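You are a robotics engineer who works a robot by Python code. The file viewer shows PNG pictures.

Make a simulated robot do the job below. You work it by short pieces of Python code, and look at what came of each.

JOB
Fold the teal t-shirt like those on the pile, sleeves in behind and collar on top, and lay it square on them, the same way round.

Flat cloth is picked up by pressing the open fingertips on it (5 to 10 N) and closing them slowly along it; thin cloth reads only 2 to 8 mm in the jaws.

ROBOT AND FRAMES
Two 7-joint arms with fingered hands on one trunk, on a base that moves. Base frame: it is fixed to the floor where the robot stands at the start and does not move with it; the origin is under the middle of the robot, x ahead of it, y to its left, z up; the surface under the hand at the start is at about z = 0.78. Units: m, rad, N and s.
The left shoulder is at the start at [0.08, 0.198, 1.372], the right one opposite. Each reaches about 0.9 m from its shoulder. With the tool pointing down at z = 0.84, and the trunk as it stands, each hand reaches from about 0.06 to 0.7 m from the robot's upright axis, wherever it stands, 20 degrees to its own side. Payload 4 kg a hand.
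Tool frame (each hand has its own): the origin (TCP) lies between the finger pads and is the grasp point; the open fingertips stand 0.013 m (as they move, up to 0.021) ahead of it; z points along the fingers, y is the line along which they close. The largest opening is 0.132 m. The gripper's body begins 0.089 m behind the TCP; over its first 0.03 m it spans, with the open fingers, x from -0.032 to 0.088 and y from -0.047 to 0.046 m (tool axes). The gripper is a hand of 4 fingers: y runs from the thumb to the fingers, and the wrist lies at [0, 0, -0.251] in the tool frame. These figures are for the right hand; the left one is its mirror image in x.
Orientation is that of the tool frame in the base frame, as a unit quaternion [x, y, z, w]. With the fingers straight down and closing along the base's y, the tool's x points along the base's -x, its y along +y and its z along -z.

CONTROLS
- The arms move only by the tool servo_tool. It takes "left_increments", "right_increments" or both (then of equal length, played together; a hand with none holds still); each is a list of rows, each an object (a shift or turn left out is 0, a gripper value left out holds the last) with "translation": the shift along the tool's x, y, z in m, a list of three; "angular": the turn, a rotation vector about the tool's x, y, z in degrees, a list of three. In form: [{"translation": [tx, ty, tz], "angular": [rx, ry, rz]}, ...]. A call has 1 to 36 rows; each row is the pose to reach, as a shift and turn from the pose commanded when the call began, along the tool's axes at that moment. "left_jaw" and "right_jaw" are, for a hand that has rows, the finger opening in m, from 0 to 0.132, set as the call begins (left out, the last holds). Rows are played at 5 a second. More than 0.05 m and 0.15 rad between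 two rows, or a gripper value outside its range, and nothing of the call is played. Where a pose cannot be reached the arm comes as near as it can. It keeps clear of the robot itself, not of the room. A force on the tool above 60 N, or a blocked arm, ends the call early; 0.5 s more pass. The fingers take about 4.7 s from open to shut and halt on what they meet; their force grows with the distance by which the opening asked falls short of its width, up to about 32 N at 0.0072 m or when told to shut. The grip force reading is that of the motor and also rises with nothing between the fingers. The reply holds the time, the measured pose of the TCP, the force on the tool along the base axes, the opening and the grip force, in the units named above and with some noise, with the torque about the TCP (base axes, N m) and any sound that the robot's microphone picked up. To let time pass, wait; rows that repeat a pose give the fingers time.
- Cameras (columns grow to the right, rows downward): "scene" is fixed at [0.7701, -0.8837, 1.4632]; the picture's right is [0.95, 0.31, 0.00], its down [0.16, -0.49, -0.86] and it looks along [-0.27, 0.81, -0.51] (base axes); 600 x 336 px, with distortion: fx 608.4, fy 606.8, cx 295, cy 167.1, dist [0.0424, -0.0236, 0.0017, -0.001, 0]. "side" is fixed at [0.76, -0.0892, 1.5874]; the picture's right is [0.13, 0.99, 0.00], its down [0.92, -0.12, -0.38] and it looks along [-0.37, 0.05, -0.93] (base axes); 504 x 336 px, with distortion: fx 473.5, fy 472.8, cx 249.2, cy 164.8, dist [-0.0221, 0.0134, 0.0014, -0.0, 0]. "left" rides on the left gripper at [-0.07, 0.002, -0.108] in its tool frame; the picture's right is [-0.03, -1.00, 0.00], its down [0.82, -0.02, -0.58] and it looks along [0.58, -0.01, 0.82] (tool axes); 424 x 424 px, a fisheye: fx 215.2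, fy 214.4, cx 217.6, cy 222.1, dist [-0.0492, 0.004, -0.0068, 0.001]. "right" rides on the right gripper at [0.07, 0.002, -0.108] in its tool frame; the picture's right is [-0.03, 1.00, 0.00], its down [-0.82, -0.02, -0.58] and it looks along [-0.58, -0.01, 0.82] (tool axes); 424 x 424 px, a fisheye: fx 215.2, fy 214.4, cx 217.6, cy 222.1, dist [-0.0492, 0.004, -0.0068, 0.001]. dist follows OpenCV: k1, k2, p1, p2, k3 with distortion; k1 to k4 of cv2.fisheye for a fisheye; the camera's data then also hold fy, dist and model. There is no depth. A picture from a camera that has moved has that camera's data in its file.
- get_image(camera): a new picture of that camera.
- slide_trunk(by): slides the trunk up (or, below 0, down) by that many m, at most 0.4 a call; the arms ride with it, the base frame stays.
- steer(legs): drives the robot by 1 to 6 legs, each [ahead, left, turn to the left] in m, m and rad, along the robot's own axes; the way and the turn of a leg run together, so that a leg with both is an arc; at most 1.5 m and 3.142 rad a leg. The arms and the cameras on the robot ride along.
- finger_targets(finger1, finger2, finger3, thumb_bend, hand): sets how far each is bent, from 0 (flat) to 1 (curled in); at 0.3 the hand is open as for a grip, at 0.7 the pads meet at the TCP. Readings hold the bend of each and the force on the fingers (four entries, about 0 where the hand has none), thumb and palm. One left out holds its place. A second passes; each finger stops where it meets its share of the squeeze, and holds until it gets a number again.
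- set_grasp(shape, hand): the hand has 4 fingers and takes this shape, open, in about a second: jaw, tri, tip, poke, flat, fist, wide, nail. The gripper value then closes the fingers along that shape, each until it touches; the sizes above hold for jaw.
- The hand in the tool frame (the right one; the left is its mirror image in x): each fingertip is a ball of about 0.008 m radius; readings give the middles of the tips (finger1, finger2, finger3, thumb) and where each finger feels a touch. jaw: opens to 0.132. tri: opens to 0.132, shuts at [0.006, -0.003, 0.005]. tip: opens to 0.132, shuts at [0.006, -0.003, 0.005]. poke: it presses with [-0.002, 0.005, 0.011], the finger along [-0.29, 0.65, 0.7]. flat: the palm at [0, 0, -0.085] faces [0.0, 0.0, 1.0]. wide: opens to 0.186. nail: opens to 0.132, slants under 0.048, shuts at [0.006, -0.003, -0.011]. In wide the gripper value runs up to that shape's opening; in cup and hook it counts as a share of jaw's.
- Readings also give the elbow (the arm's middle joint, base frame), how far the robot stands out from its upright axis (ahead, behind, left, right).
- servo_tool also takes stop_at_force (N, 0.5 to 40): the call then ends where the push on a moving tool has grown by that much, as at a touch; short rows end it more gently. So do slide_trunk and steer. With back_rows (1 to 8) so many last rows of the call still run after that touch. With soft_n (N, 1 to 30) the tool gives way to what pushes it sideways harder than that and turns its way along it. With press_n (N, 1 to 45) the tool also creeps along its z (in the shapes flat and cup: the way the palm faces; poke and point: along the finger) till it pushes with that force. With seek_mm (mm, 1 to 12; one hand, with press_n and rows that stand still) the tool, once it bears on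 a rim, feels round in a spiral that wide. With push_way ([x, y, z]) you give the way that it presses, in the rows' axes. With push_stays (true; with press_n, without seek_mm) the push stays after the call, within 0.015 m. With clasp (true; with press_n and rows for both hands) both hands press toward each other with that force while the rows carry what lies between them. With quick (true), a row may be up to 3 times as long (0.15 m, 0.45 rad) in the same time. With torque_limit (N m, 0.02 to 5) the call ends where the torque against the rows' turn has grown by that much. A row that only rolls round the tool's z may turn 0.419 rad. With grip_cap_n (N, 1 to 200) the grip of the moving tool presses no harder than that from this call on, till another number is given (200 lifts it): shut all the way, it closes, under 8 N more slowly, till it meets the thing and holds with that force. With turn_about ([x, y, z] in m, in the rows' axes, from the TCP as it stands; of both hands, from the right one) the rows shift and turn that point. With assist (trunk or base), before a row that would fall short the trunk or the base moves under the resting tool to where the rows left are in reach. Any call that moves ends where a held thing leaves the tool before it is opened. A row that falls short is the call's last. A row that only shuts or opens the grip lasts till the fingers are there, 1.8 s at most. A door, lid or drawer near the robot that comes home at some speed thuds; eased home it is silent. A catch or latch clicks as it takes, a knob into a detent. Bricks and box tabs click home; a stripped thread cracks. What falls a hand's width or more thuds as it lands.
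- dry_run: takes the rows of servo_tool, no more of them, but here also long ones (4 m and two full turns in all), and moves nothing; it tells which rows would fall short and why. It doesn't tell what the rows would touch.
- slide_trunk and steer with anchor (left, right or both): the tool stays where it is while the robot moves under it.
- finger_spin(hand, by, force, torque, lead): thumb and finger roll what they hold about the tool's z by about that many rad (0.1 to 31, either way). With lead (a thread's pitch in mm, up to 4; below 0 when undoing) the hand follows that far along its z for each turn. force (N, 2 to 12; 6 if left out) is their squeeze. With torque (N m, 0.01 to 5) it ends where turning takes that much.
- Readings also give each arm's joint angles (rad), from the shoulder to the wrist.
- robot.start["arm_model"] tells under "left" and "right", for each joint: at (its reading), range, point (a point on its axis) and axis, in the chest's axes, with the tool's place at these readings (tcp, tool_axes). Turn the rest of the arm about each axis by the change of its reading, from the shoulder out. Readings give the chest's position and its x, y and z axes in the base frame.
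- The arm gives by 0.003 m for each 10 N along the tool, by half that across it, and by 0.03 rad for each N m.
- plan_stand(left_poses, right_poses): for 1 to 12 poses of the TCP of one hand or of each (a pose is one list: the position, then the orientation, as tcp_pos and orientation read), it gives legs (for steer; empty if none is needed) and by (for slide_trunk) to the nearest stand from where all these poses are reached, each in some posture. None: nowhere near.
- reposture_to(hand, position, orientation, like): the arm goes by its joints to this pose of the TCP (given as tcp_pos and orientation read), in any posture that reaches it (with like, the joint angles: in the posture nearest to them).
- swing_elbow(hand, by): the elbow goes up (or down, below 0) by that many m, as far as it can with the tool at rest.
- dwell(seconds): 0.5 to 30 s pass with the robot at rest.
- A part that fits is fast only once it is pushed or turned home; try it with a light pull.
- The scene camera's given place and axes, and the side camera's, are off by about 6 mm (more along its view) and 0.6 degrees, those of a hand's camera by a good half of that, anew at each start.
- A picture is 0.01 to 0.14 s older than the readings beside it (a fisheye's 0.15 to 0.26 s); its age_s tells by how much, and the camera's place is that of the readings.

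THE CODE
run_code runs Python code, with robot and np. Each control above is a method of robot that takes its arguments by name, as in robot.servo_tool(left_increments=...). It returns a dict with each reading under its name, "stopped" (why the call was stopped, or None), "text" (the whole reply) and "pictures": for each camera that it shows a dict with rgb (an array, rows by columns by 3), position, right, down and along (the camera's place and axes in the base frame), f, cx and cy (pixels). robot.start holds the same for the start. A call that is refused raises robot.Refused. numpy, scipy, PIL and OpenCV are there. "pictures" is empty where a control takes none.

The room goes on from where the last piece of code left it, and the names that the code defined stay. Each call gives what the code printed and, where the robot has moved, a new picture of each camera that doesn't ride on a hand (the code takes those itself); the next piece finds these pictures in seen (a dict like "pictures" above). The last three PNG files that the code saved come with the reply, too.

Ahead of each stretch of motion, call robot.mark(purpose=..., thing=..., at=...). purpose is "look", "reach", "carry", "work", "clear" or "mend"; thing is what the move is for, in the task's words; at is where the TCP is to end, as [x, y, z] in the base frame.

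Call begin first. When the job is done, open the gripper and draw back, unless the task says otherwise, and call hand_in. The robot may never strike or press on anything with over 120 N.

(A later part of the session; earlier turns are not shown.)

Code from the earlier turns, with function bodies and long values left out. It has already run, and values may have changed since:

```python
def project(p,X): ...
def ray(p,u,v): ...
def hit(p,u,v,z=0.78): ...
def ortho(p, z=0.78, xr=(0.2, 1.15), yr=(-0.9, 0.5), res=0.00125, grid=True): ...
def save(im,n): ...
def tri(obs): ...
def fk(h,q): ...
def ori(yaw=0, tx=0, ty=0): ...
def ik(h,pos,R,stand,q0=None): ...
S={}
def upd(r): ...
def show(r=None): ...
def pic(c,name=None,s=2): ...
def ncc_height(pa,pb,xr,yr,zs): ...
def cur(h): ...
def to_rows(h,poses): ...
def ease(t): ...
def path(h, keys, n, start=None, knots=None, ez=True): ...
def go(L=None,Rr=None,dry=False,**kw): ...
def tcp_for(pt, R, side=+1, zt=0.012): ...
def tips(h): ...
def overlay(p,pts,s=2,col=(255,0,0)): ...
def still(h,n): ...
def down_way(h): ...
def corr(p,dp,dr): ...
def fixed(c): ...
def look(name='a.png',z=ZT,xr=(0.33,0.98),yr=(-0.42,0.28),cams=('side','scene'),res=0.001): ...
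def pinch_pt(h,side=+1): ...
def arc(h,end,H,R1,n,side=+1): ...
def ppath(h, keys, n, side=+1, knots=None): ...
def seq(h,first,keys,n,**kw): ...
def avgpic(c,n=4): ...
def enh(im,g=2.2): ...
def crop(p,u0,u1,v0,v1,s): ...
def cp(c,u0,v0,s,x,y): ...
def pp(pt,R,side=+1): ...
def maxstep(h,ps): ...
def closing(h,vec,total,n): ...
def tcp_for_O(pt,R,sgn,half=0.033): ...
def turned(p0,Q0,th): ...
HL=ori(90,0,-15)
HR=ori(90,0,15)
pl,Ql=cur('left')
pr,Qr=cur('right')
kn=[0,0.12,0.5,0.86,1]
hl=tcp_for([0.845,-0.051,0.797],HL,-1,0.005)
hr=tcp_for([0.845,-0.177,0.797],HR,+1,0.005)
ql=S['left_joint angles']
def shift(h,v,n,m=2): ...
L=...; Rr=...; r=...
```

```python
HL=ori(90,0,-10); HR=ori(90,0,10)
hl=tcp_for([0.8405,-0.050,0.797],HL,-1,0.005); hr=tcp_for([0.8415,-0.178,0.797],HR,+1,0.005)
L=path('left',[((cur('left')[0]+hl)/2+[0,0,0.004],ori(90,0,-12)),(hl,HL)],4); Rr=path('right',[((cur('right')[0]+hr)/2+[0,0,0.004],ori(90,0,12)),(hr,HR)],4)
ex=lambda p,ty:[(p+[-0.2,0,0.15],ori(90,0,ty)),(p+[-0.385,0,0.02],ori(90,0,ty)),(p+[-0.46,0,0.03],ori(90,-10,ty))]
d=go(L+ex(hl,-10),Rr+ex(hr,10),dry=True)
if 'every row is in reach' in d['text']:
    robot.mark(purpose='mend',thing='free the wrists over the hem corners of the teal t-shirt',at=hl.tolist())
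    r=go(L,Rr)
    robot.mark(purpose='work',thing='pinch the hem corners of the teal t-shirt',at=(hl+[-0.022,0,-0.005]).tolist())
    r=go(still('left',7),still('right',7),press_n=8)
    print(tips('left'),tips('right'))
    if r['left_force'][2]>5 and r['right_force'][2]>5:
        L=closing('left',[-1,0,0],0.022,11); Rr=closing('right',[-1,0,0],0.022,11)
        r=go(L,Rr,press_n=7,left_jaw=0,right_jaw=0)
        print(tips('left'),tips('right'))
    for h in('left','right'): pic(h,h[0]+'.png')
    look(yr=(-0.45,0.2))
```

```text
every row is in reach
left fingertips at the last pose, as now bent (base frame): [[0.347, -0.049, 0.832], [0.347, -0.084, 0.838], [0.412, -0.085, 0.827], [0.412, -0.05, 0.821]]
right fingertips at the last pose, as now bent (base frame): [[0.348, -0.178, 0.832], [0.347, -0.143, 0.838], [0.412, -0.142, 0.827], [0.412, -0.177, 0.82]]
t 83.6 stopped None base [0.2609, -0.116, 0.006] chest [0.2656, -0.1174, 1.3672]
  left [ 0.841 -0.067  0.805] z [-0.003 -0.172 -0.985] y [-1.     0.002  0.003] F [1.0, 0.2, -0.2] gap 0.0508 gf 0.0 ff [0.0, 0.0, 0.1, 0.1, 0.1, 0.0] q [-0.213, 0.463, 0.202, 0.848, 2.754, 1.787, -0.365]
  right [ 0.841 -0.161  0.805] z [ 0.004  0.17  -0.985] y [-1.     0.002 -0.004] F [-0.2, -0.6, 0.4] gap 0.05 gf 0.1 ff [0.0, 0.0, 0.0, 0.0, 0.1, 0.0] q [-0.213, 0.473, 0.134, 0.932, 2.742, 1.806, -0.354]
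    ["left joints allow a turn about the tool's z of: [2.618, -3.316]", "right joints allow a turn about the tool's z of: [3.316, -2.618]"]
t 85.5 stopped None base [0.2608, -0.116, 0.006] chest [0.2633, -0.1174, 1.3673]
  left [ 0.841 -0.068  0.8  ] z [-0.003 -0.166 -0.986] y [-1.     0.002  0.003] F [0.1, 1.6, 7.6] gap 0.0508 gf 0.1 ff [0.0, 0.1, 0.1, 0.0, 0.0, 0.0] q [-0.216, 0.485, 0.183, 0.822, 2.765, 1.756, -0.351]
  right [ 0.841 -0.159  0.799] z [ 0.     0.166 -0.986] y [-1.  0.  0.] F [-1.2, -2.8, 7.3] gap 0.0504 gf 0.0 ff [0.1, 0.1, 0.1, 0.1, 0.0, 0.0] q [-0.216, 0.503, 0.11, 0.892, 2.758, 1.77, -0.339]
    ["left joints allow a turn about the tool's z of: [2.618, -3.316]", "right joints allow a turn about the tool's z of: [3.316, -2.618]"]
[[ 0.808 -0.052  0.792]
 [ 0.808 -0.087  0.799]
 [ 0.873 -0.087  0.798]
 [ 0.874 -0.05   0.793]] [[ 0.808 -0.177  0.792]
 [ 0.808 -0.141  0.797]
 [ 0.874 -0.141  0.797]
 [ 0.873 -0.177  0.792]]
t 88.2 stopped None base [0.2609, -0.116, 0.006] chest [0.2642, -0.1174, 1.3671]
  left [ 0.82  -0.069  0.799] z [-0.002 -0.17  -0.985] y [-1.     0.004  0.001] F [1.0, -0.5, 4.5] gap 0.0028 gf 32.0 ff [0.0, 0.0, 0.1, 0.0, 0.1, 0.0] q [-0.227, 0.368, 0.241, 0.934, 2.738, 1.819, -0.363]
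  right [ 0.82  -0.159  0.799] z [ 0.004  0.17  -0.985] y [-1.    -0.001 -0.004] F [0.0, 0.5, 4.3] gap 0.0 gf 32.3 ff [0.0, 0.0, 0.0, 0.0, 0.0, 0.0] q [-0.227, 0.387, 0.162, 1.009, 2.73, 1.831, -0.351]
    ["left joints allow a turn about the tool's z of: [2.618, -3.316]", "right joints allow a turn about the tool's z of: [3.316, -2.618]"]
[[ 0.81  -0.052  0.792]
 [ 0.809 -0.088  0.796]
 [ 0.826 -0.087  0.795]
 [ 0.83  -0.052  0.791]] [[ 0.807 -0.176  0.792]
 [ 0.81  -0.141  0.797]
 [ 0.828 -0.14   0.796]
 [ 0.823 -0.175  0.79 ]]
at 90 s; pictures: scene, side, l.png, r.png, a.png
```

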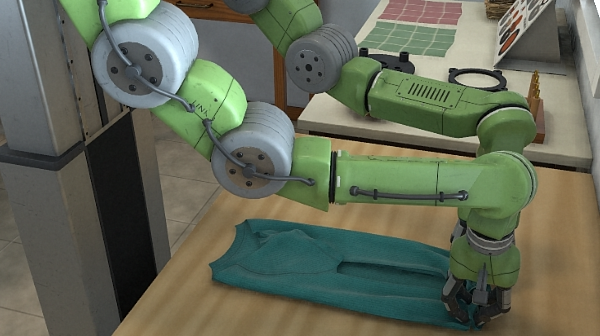

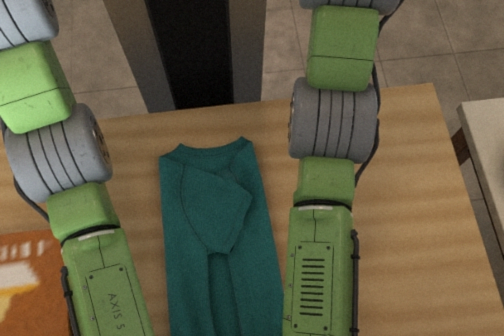

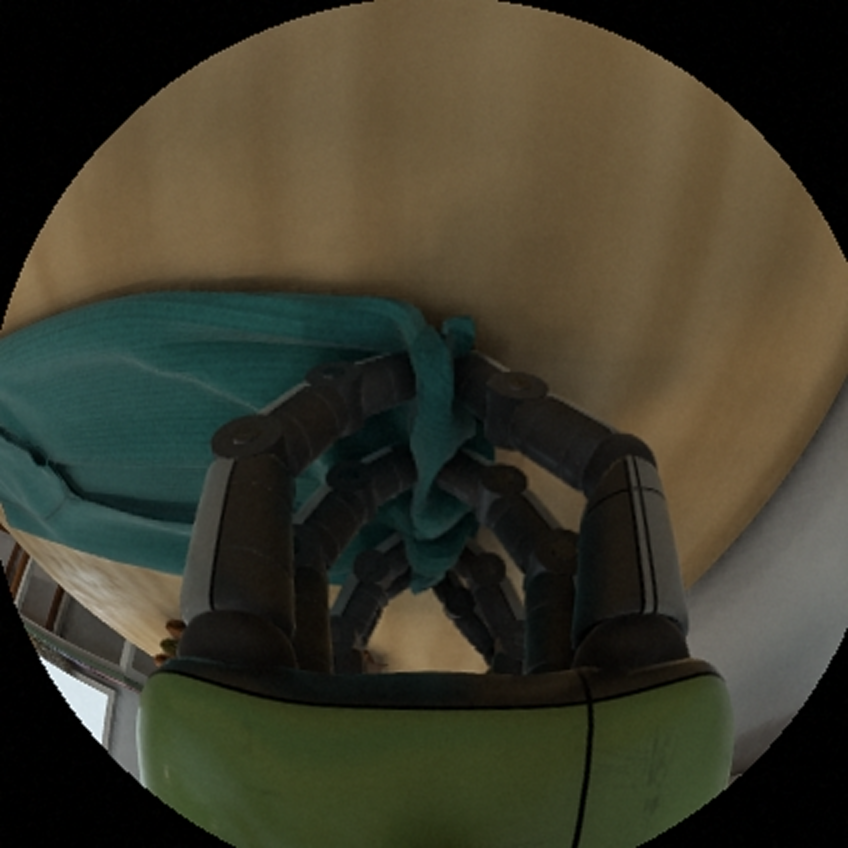

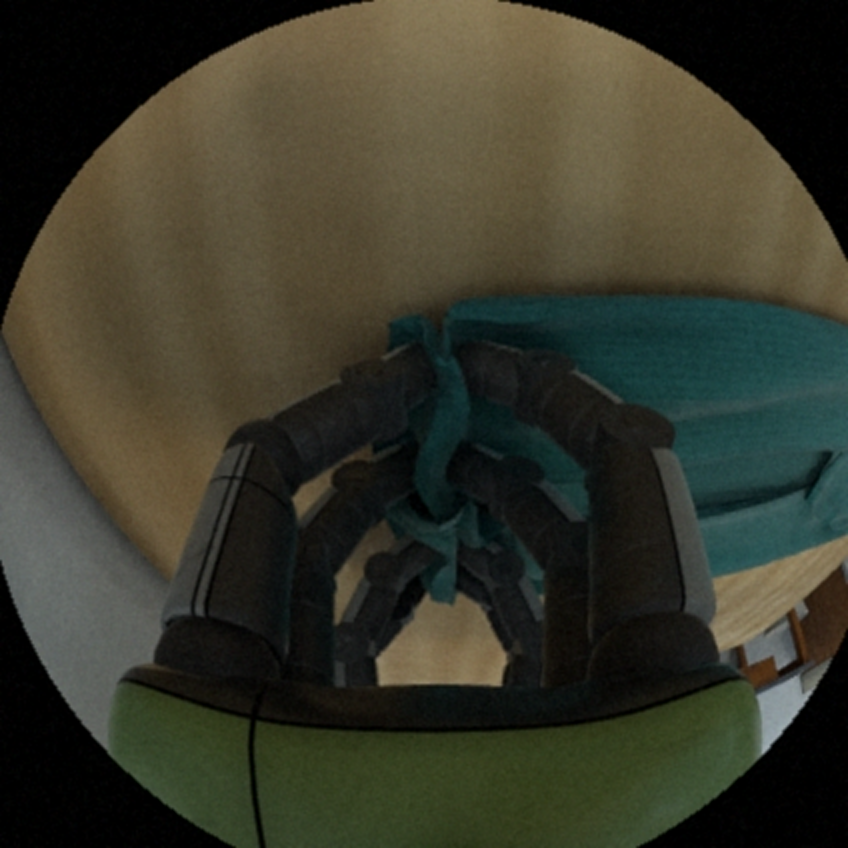

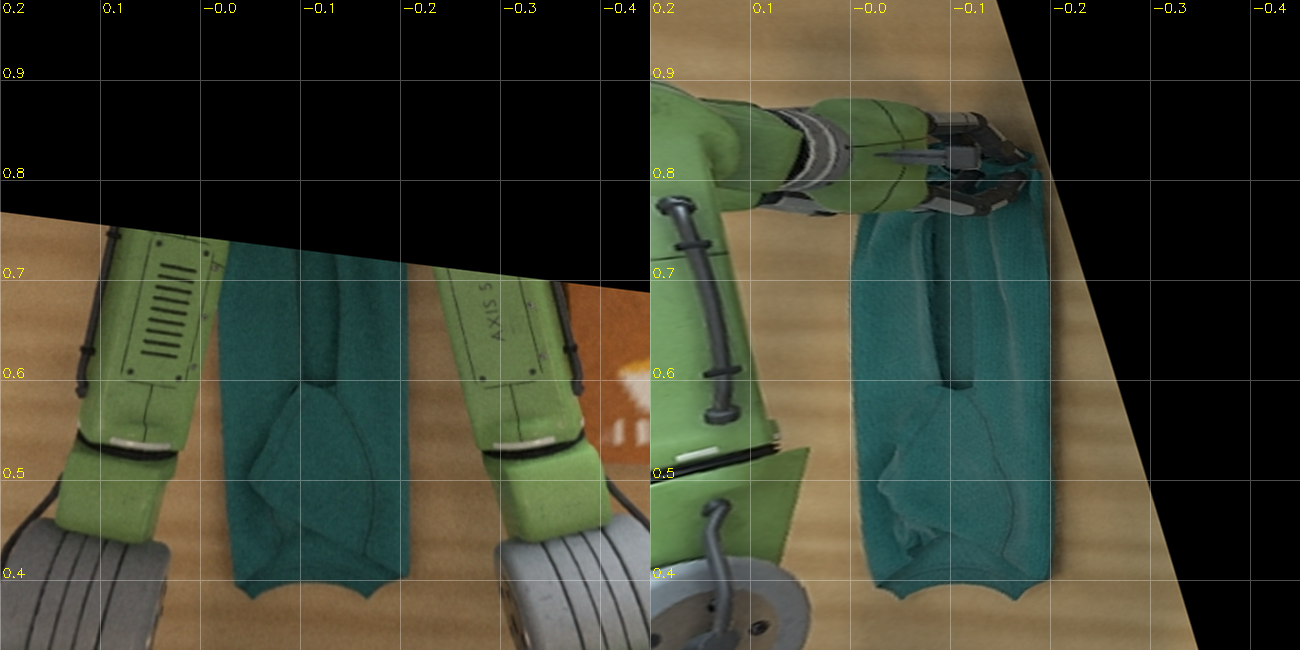

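```python
pl=pinch_pt('left',0); pr=pinch_pt('right',0)
L=arc('left',[0.469,pl[1]-0.003,0.820],0.125,HL,24,side=0); Rr=arc('right',[0.469,pr[1]-0.003,0.820],0.125,HR,24,side=0)
d=go(L,Rr,dry=True)
if 'every row is in reach' in d['text']:
    robot.mark(purpose='work',thing='fold the teal t-shirt in half, hem to collar',at=L[-1][0].tolist())
    r=go(L,Rr)
    for h in('left','right'): pic(h,h[0]+'.png')
    look(yr=(-0.35,0.1),xr=(0.33,0.75),res=0.0007)
```

```text
every row is in reach
left fingertips at the last pose, as now bent (base frame): [[0.457, -0.055, 0.814], [0.457, -0.091, 0.817], [0.474, -0.091, 0.818], [0.477, -0.055, 0.814]]
right fingertips at the last pose, as now bent (base frame): [[0.455, -0.179, 0.816], [0.459, -0.143, 0.82], [0.476, -0.143, 0.819], [0.471, -0.179, 0.814]]
t 99.3 stopped None base [0.2608, -0.116, 0.006] chest [0.2613, -0.1174, 1.3674]
  left [ 0.467 -0.072  0.822] z [ 0.005 -0.179 -0.984] y [-1.    -0.006 -0.004] F [0.7, -0.1, 0.6] gap 0.0032 gf 31.5 ff [0.0, 0.0, 0.0, 0.0, 0.1, 0.0] q [-0.714, -0.712, 0.316, 2.077, 2.667, 1.895, 0.112]
  right [ 0.468 -0.162  0.824] z [-0.003  0.175 -0.985] y [-1.     0.001  0.003] F [0.1, -0.9, 1.7] gap 0.0 gf 31.8 ff [0.1, 0.1, 0.0, 0.1, 0.0, 0.0] q [-0.705, -0.691, 0.279, 2.105, 2.655, 1.923, 0.099]
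    ["left joints allow a turn about the tool's z of: [3.142, -2.793]", "right joints allow a turn about the tool's z of: [2.793, -3.142]"]
at 101 s; pictures: scene, side, l.png, r.png, a.png
```

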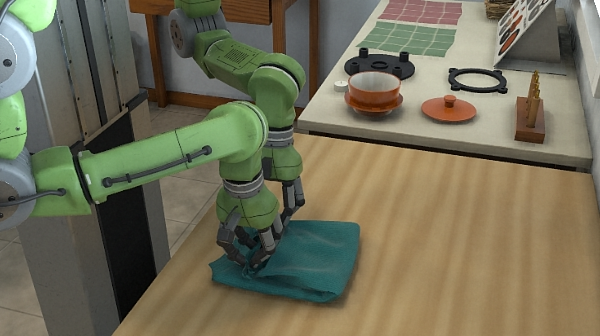

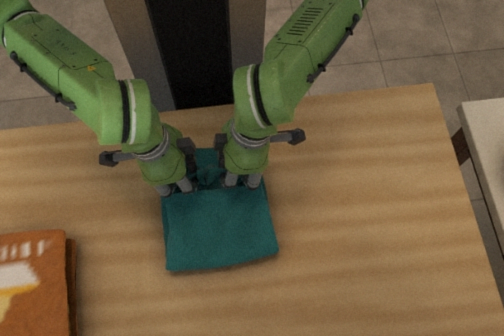

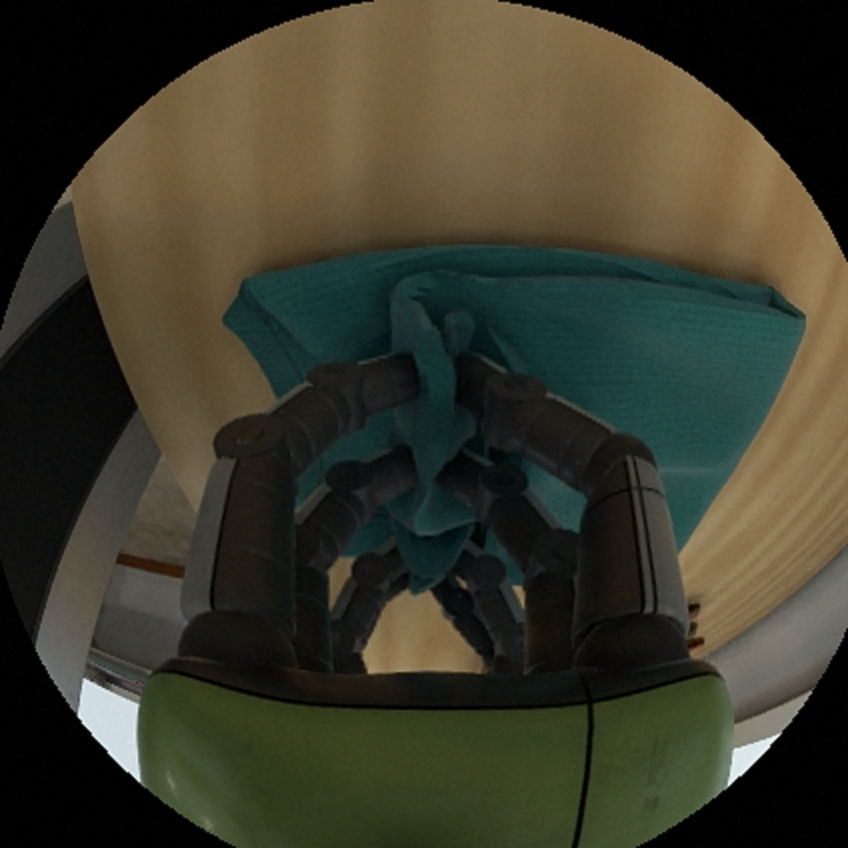

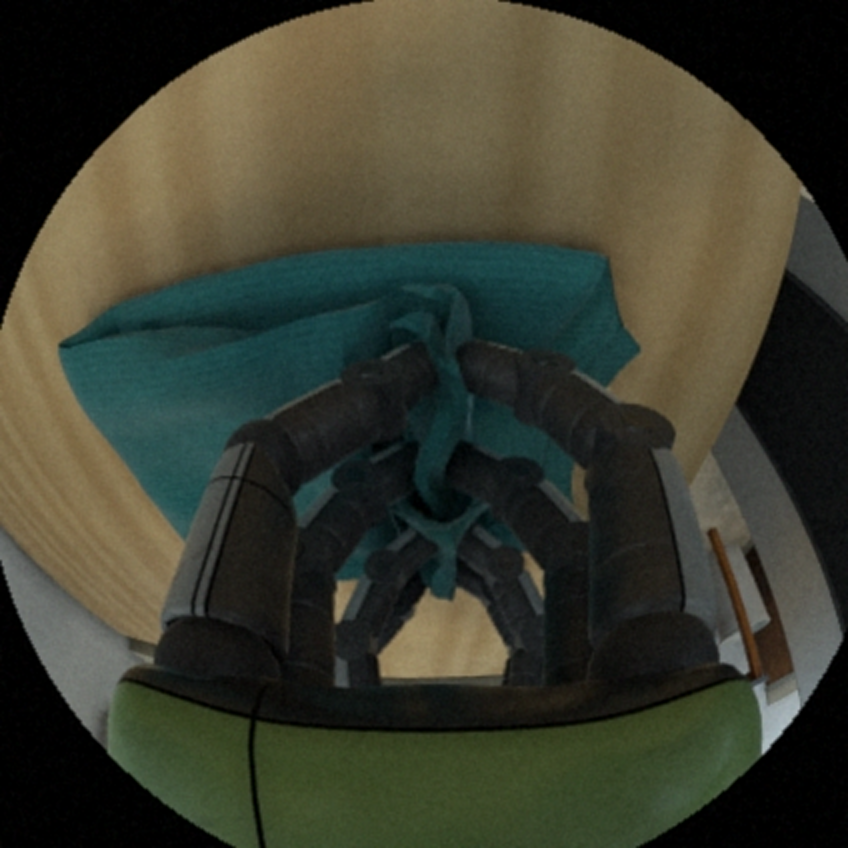

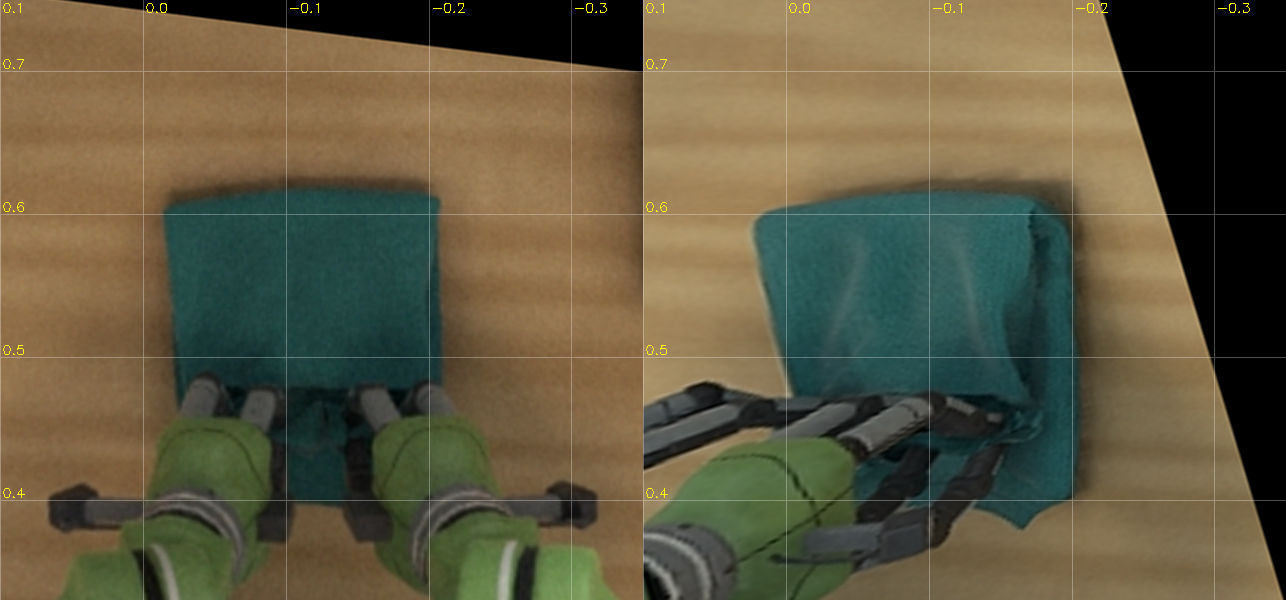

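```python
pl,_=cur('left'); pr,_=cur('right')
L=path('left',[(pl+[0.035,0,0.035],HL),(pl+[0.055,0,0.035],HL),(pl+[0.034,0,0.0],HL)],11)
Rr=path('right',[(pr+[0.03,0,0.035],HR),(pr+[0.05,0,0.035],HR),(pr+[0.028,0,0.0],HR)],11)
robot.mark(purpose='work',thing='even out the halves of the teal t-shirt',at=L[-1][0].tolist())
r=go(L,Rr)
for h in('left','right'): pic(h,h[0]+'.png')
look(yr=(-0.35,0.1),xr=(0.33,0.75),res=0.0007,z=0.795)
```

```text
t 104.1 stopped None base [0.2609, -0.116, 0.006] chest [0.2613, -0.1174, 1.3674]
  left [ 0.501 -0.072  0.821] z [ 0.002 -0.172 -0.985] y [-1.     0.004 -0.003] F [0.3, -0.3, 0.9] gap 0.0032 gf 32.5 ff [0.0, 0.1, 0.0, 0.1, 0.0, 0.0] q [-0.604, -0.637, 0.354, 1.997, 2.637, 1.97, -0.042]
  right [ 0.496 -0.162  0.824] z [ 0.004  0.17  -0.985] y [-1.    -0.001 -0.004] F [-0.5, 1.0, 3.1] gap 0.0 gf 31.6 ff [0.1, 0.0, 0.0, 0.1, 0.1, 0.0] q [-0.618, -0.637, 0.307, 2.047, 2.63, 1.97, -0.009]
    ["left joints allow a turn about the tool's z of: [2.967, -2.967]", "right joints allow a turn about the tool's z of: [2.967, -2.967]"]
at 106 s; pictures: scene, side, l.png, r.png, a.png
```

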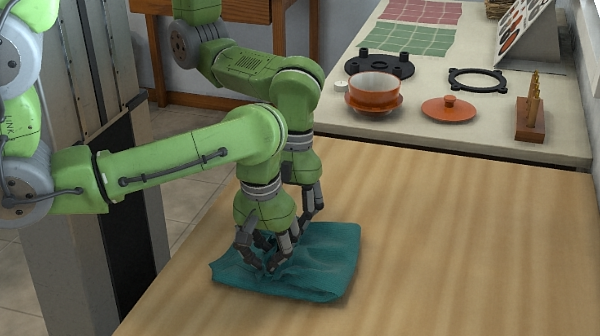

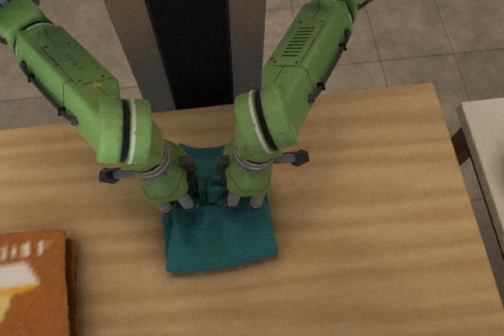

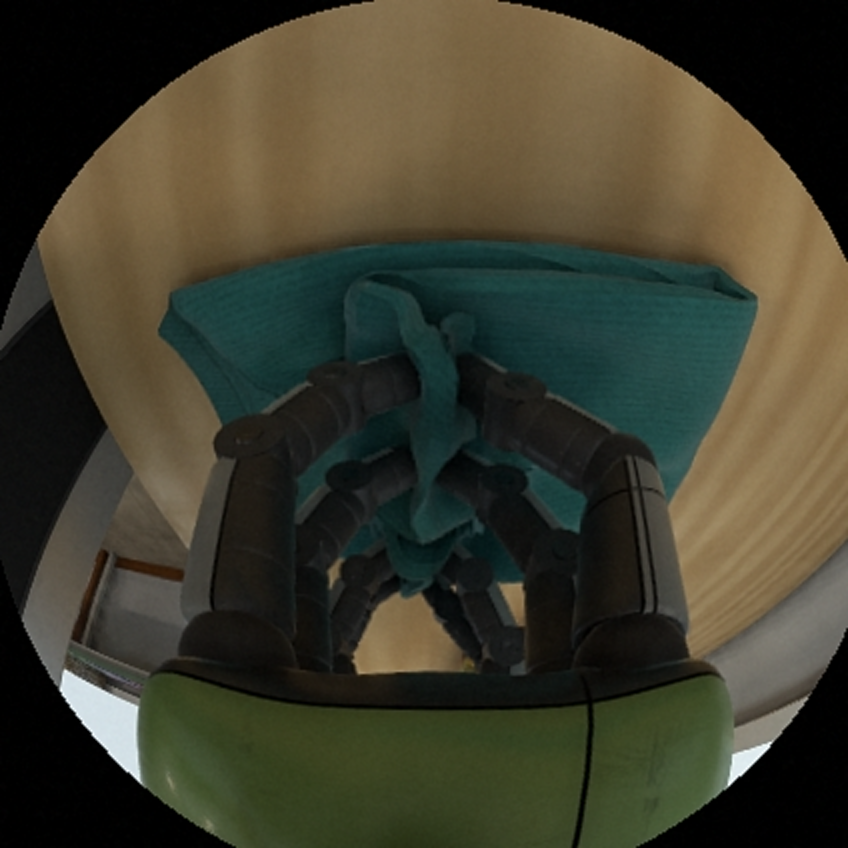

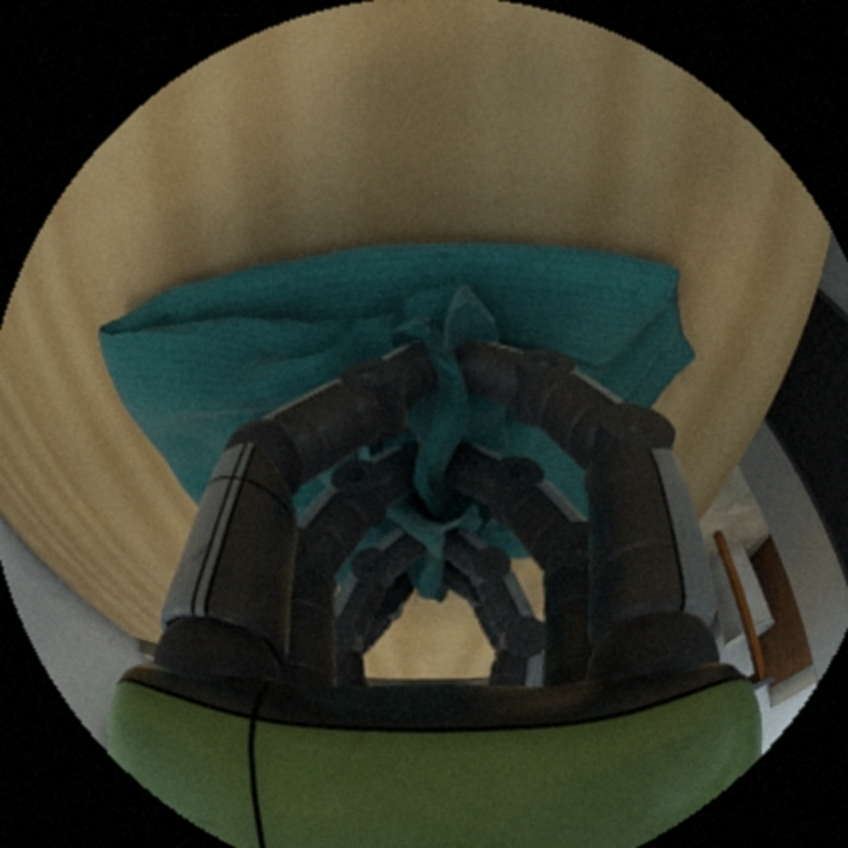

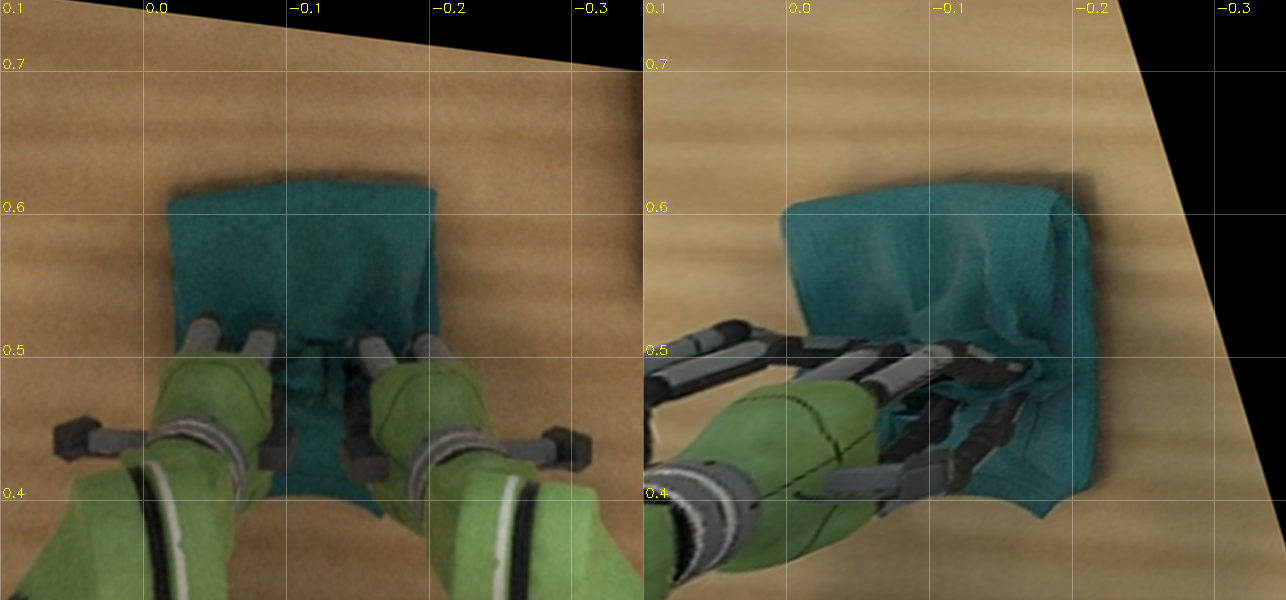

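```python
yl=pinch_pt('left',0)[1]; yr=pinch_pt('right',0)[1]
def refold(h,y,R,xe):
    out=ppath(h,[([0.555,y,0.915],R),([0.65,y,0.953],R),([0.755,y,0.908],R)],15,side=0)
    st=(np.array([0.755,y,0.908]),R)
    back=path(h,[([0.655,y,0.938],R),([0.56,y,0.895],R),([xe,y,0.820],R)],16,start=st)
    return out+[(tcp_for(p,Q,0,0.005),Q) for p,Q in back]
L=refold('left',yl,HL,0.512); Rr=refold('right',yr,HR,0.504)
print(maxstep('left',L))
d=go(L,Rr,dry=True)
if 'every row is in reach' in d['text']:
    robot.mark(purpose='mend',thing='middle fold of the teal t-shirt',at=L[-1][0].tolist())
    r=go(L,Rr)
    for h in('left','right'): pic(h,h[0]+'.png')
    look(yr=(-0.35,0.1),xr=(0.33,0.75),res=0.0007,z=0.795)
```

```text
(np.float64(0.03329164815889061), 0.0012462063009206527)
every row is in reach
left fingertips at the last pose, as now bent (base frame): [[0.502, -0.055, 0.818], [0.501, -0.091, 0.821], [0.518, -0.091, 0.822], [0.522, -0.055, 0.818]]
right fingertips at the last pose, as now bent (base frame): [[0.491, -0.179, 0.818], [0.495, -0.143, 0.822], [0.512, -0.143, 0.821], [0.507, -0.179, 0.817]]
t 113.5 stopped None base [0.2608, -0.116, 0.006] chest [0.2615, -0.1174, 1.3712]
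  left [ 0.512 -0.072  0.825] z [-0.003 -0.169 -0.986] y [-1.     0.002  0.003] F [0.5, -1.0, 1.5] gap 0.0032 gf 32.3 ff [0.1, 0.1, 0.0, 0.0, 0.0, 0.0] q [-0.572, -0.665, 0.466, 1.906, 2.637, 1.977, -0.072]
  right [ 0.505 -0.162  0.825] z [-0.003  0.172 -0.985] y [-1.    -0.002  0.003] F [-1.0, 1.4, 2.8] gap 0.0 gf 31.6 ff [0.1, 0.0, 0.1, 0.0, 0.0, 0.1] q [-0.583, -0.614, 0.314, 2.021, 2.632, 1.988, -0.051]
    ["left joints allow a turn about the tool's z of: [2.967, -2.967]", "right joints allow a turn about the tool's z of: [2.967, -2.967]"]
at 114 s; pictures: scene, side, l.png, r.png, a.png
```

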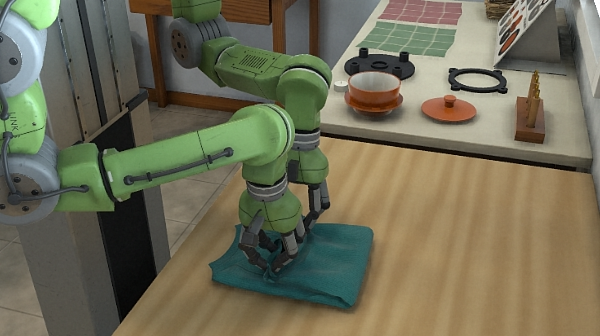

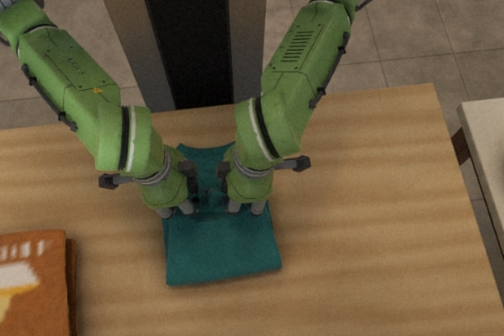

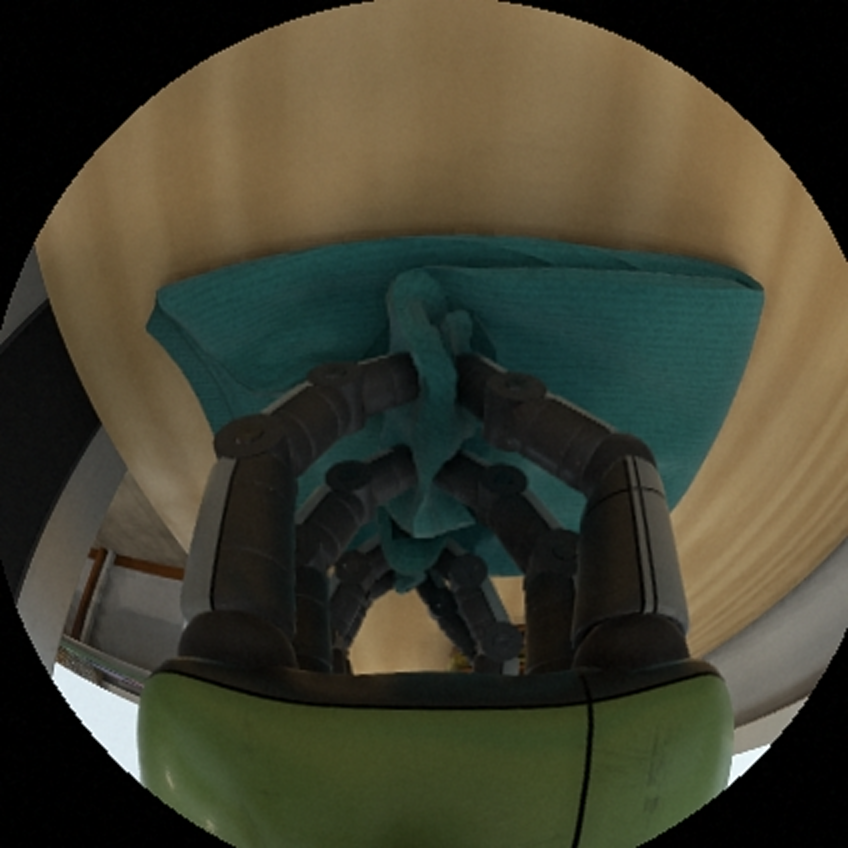

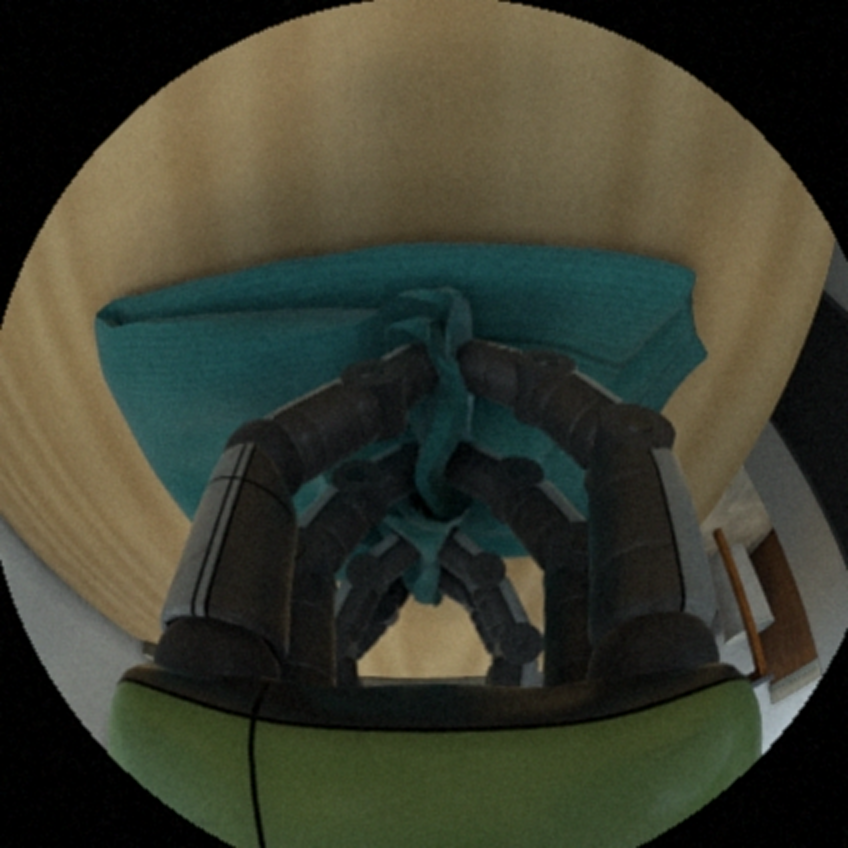

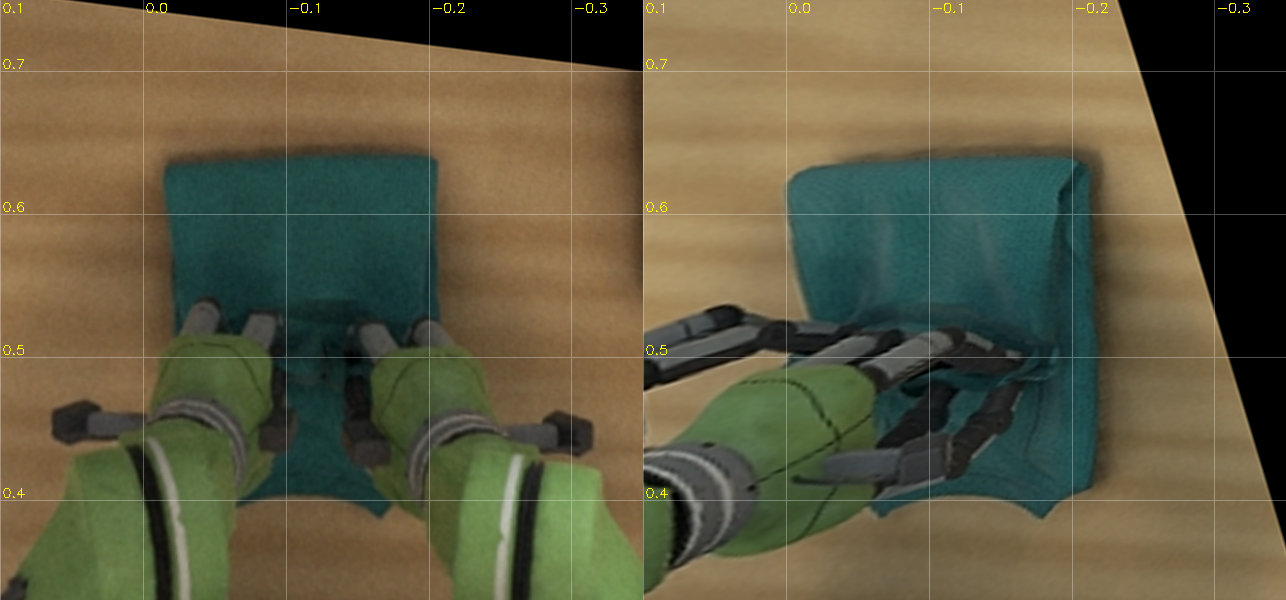

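```python
pl,Ql=cur('left'); pr,Qr=cur('right')
QL=ori(90,-10,-10); QR=ori(90,-10,10)
def tO(pt,R,side,half=0.033): return (np.array(pt,float)-R.apply([side*0.018,-half,0.005]),R)
a_l=tO([0.545,-0.055,0.817],QL,-1); a_r=tO([0.538,-0.179,0.816],QR,1); print(a_l[0],a_r[0])
L1=path('left',[(pl+[0,0,0.001],ori(90,-2,-10)),a_l],9,knots=[0,0.35,1],ez=False)
R1=path('right',[(pr+[0,0,0.001],ori(90,-2,10)),a_r],9,knots=[0,0.35,1],ez=False)
kn=[0,0.33,0.62,1]
L2=path('left',[tO([0.485,-0.055,0.812],QL,-1),tO([0.432,-0.055,0.807],QL,-1),tO([0.44,-0.055,0.885],QL,-1)],16,start=L1[-1],knots=kn)
R2=path('right',[tO([0.48,-0.179,0.810],QR,1),tO([0.43,-0.179,0.805],QR,1),tO([0.44,-0.179,0.885],QR,1)],16,start=R1[-1],knots=kn)
d=go(L1+L2,R1+R2,dry=True)
if 'every row is in reach' in d['text']:
    robot.mark(purpose='clear',thing='let go and smooth the hem of the teal t-shirt',at=L2[-1][0].tolist())
    r=go(L1+L2,R1+R2,left_jaw=0.05,right_jaw=0.05)
    for h in('left','right'): pic(h,h[0]+'.png')
    look(yr=(-0.35,0.1),xr=(0.33,0.75),res=0.0007,z=0.795)
```

```text
[ 0.514 -0.071  0.831] [ 0.507 -0.163  0.83 ]
every row is in reach
left fingertips at the last pose, as now bent (base frame): [[0.398, -0.054, 0.893], [0.397, -0.09, 0.897], [0.414, -0.09, 0.895], [0.417, -0.055, 0.89]]
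right fingertips at the last pose, as now bent (base frame): [[0.394, -0.18, 0.893], [0.399, -0.144, 0.897], [0.415, -0.143, 0.893], [0.41, -0.179, 0.89]]
t 119.4 stopped None base [0.2608, -0.116, 0.006] chest [0.2612, -0.1174, 1.3711]
  left [ 0.409 -0.072  0.899] z [-0.173 -0.177 -0.969] y [-0.985  0.009  0.175] F [0.5, -0.4, -1.5] gap 0.0514 gf 0.0 ff [0.0, 0.1, 0.0, 0.0, 0.0, 0.1] q [-0.773, -0.904, 0.6, 2.142, 2.548, 2.316, -0.01]
  right [ 0.408 -0.162  0.899] z [-0.173  0.181 -0.968] y [-0.985 -0.017  0.172] F [-3.8, -0.8, 1.4] gap 0.05 gf 0.1 ff [0.0, 0.1, 0.1, 0.0, 0.1, 0.1] q [-0.77, -0.826, 0.463, 2.231, 2.525, 2.354, -0.028]
    ["left joints allow a turn about the tool's z of: [2.967, -3.142]", "right joints allow a turn about the tool's z of: [3.142, -2.967]"]
at 119 s; pictures: scene, side, l.png, r.png, a.png
```

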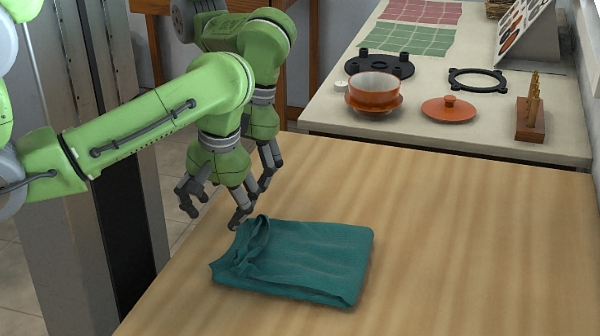

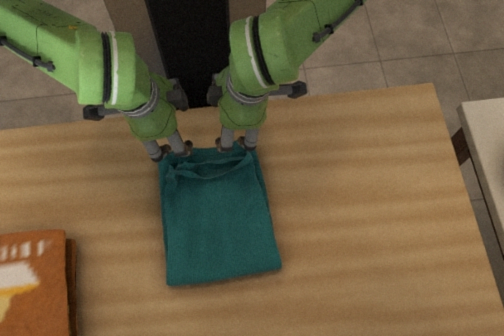

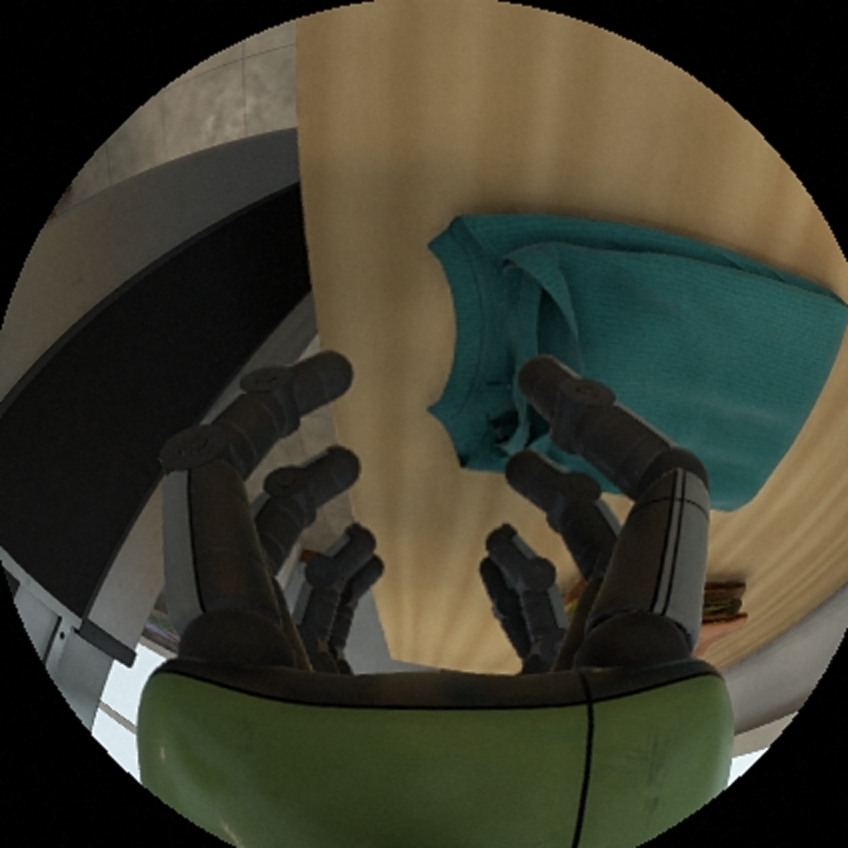

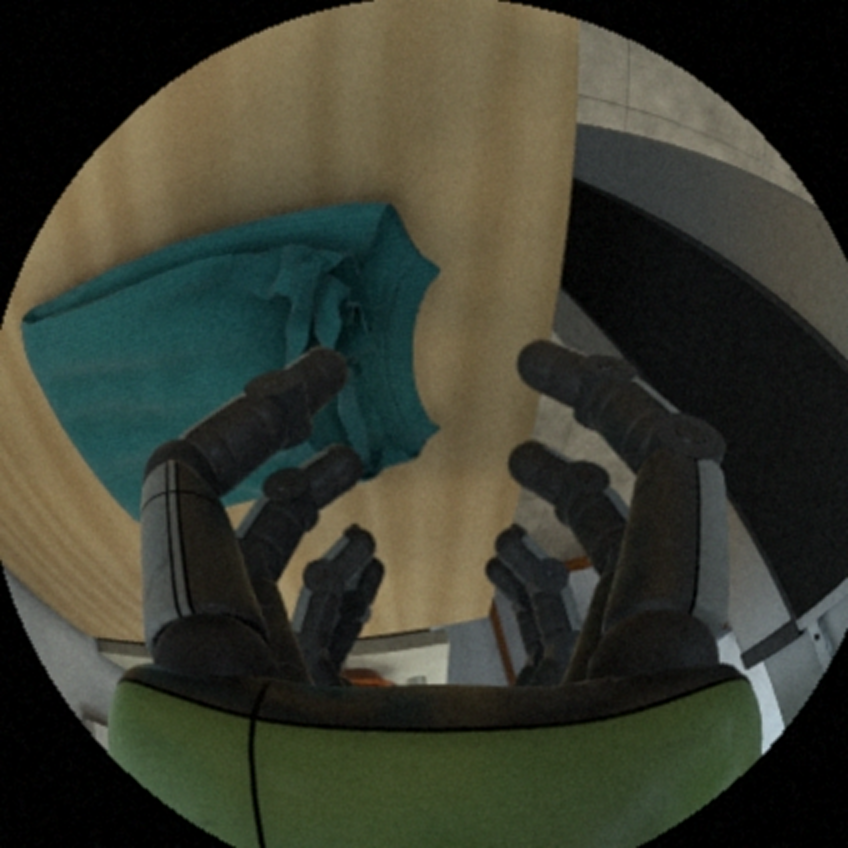

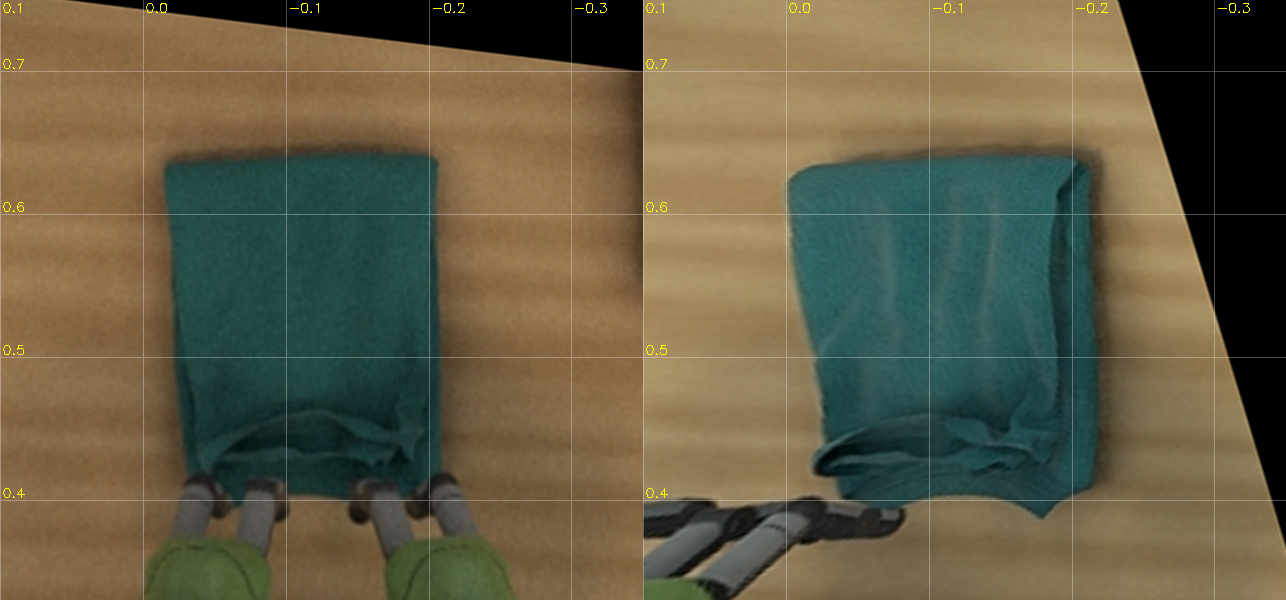

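```python
A={c:avgpic(c,4) for c in('left','right','side','scene')}
save(np.hstack([crop(A['scene'],200,300,205,300,7),crop(A['side'],150,280,135,201,10)[:, :1300][:660] if False else crop(A['scene'],290,390,215,310,7)]),'a.png')
save(np.vstack([crop(A['side'],150,280,135,200,9)[:, :1170],np.hstack([crop(A['left'],205,322,100,245,5),crop(A['right'],110,227,95,240,5)])]),'b.png')
```

```text
at 119 s; pictures: a.png, b.png
```

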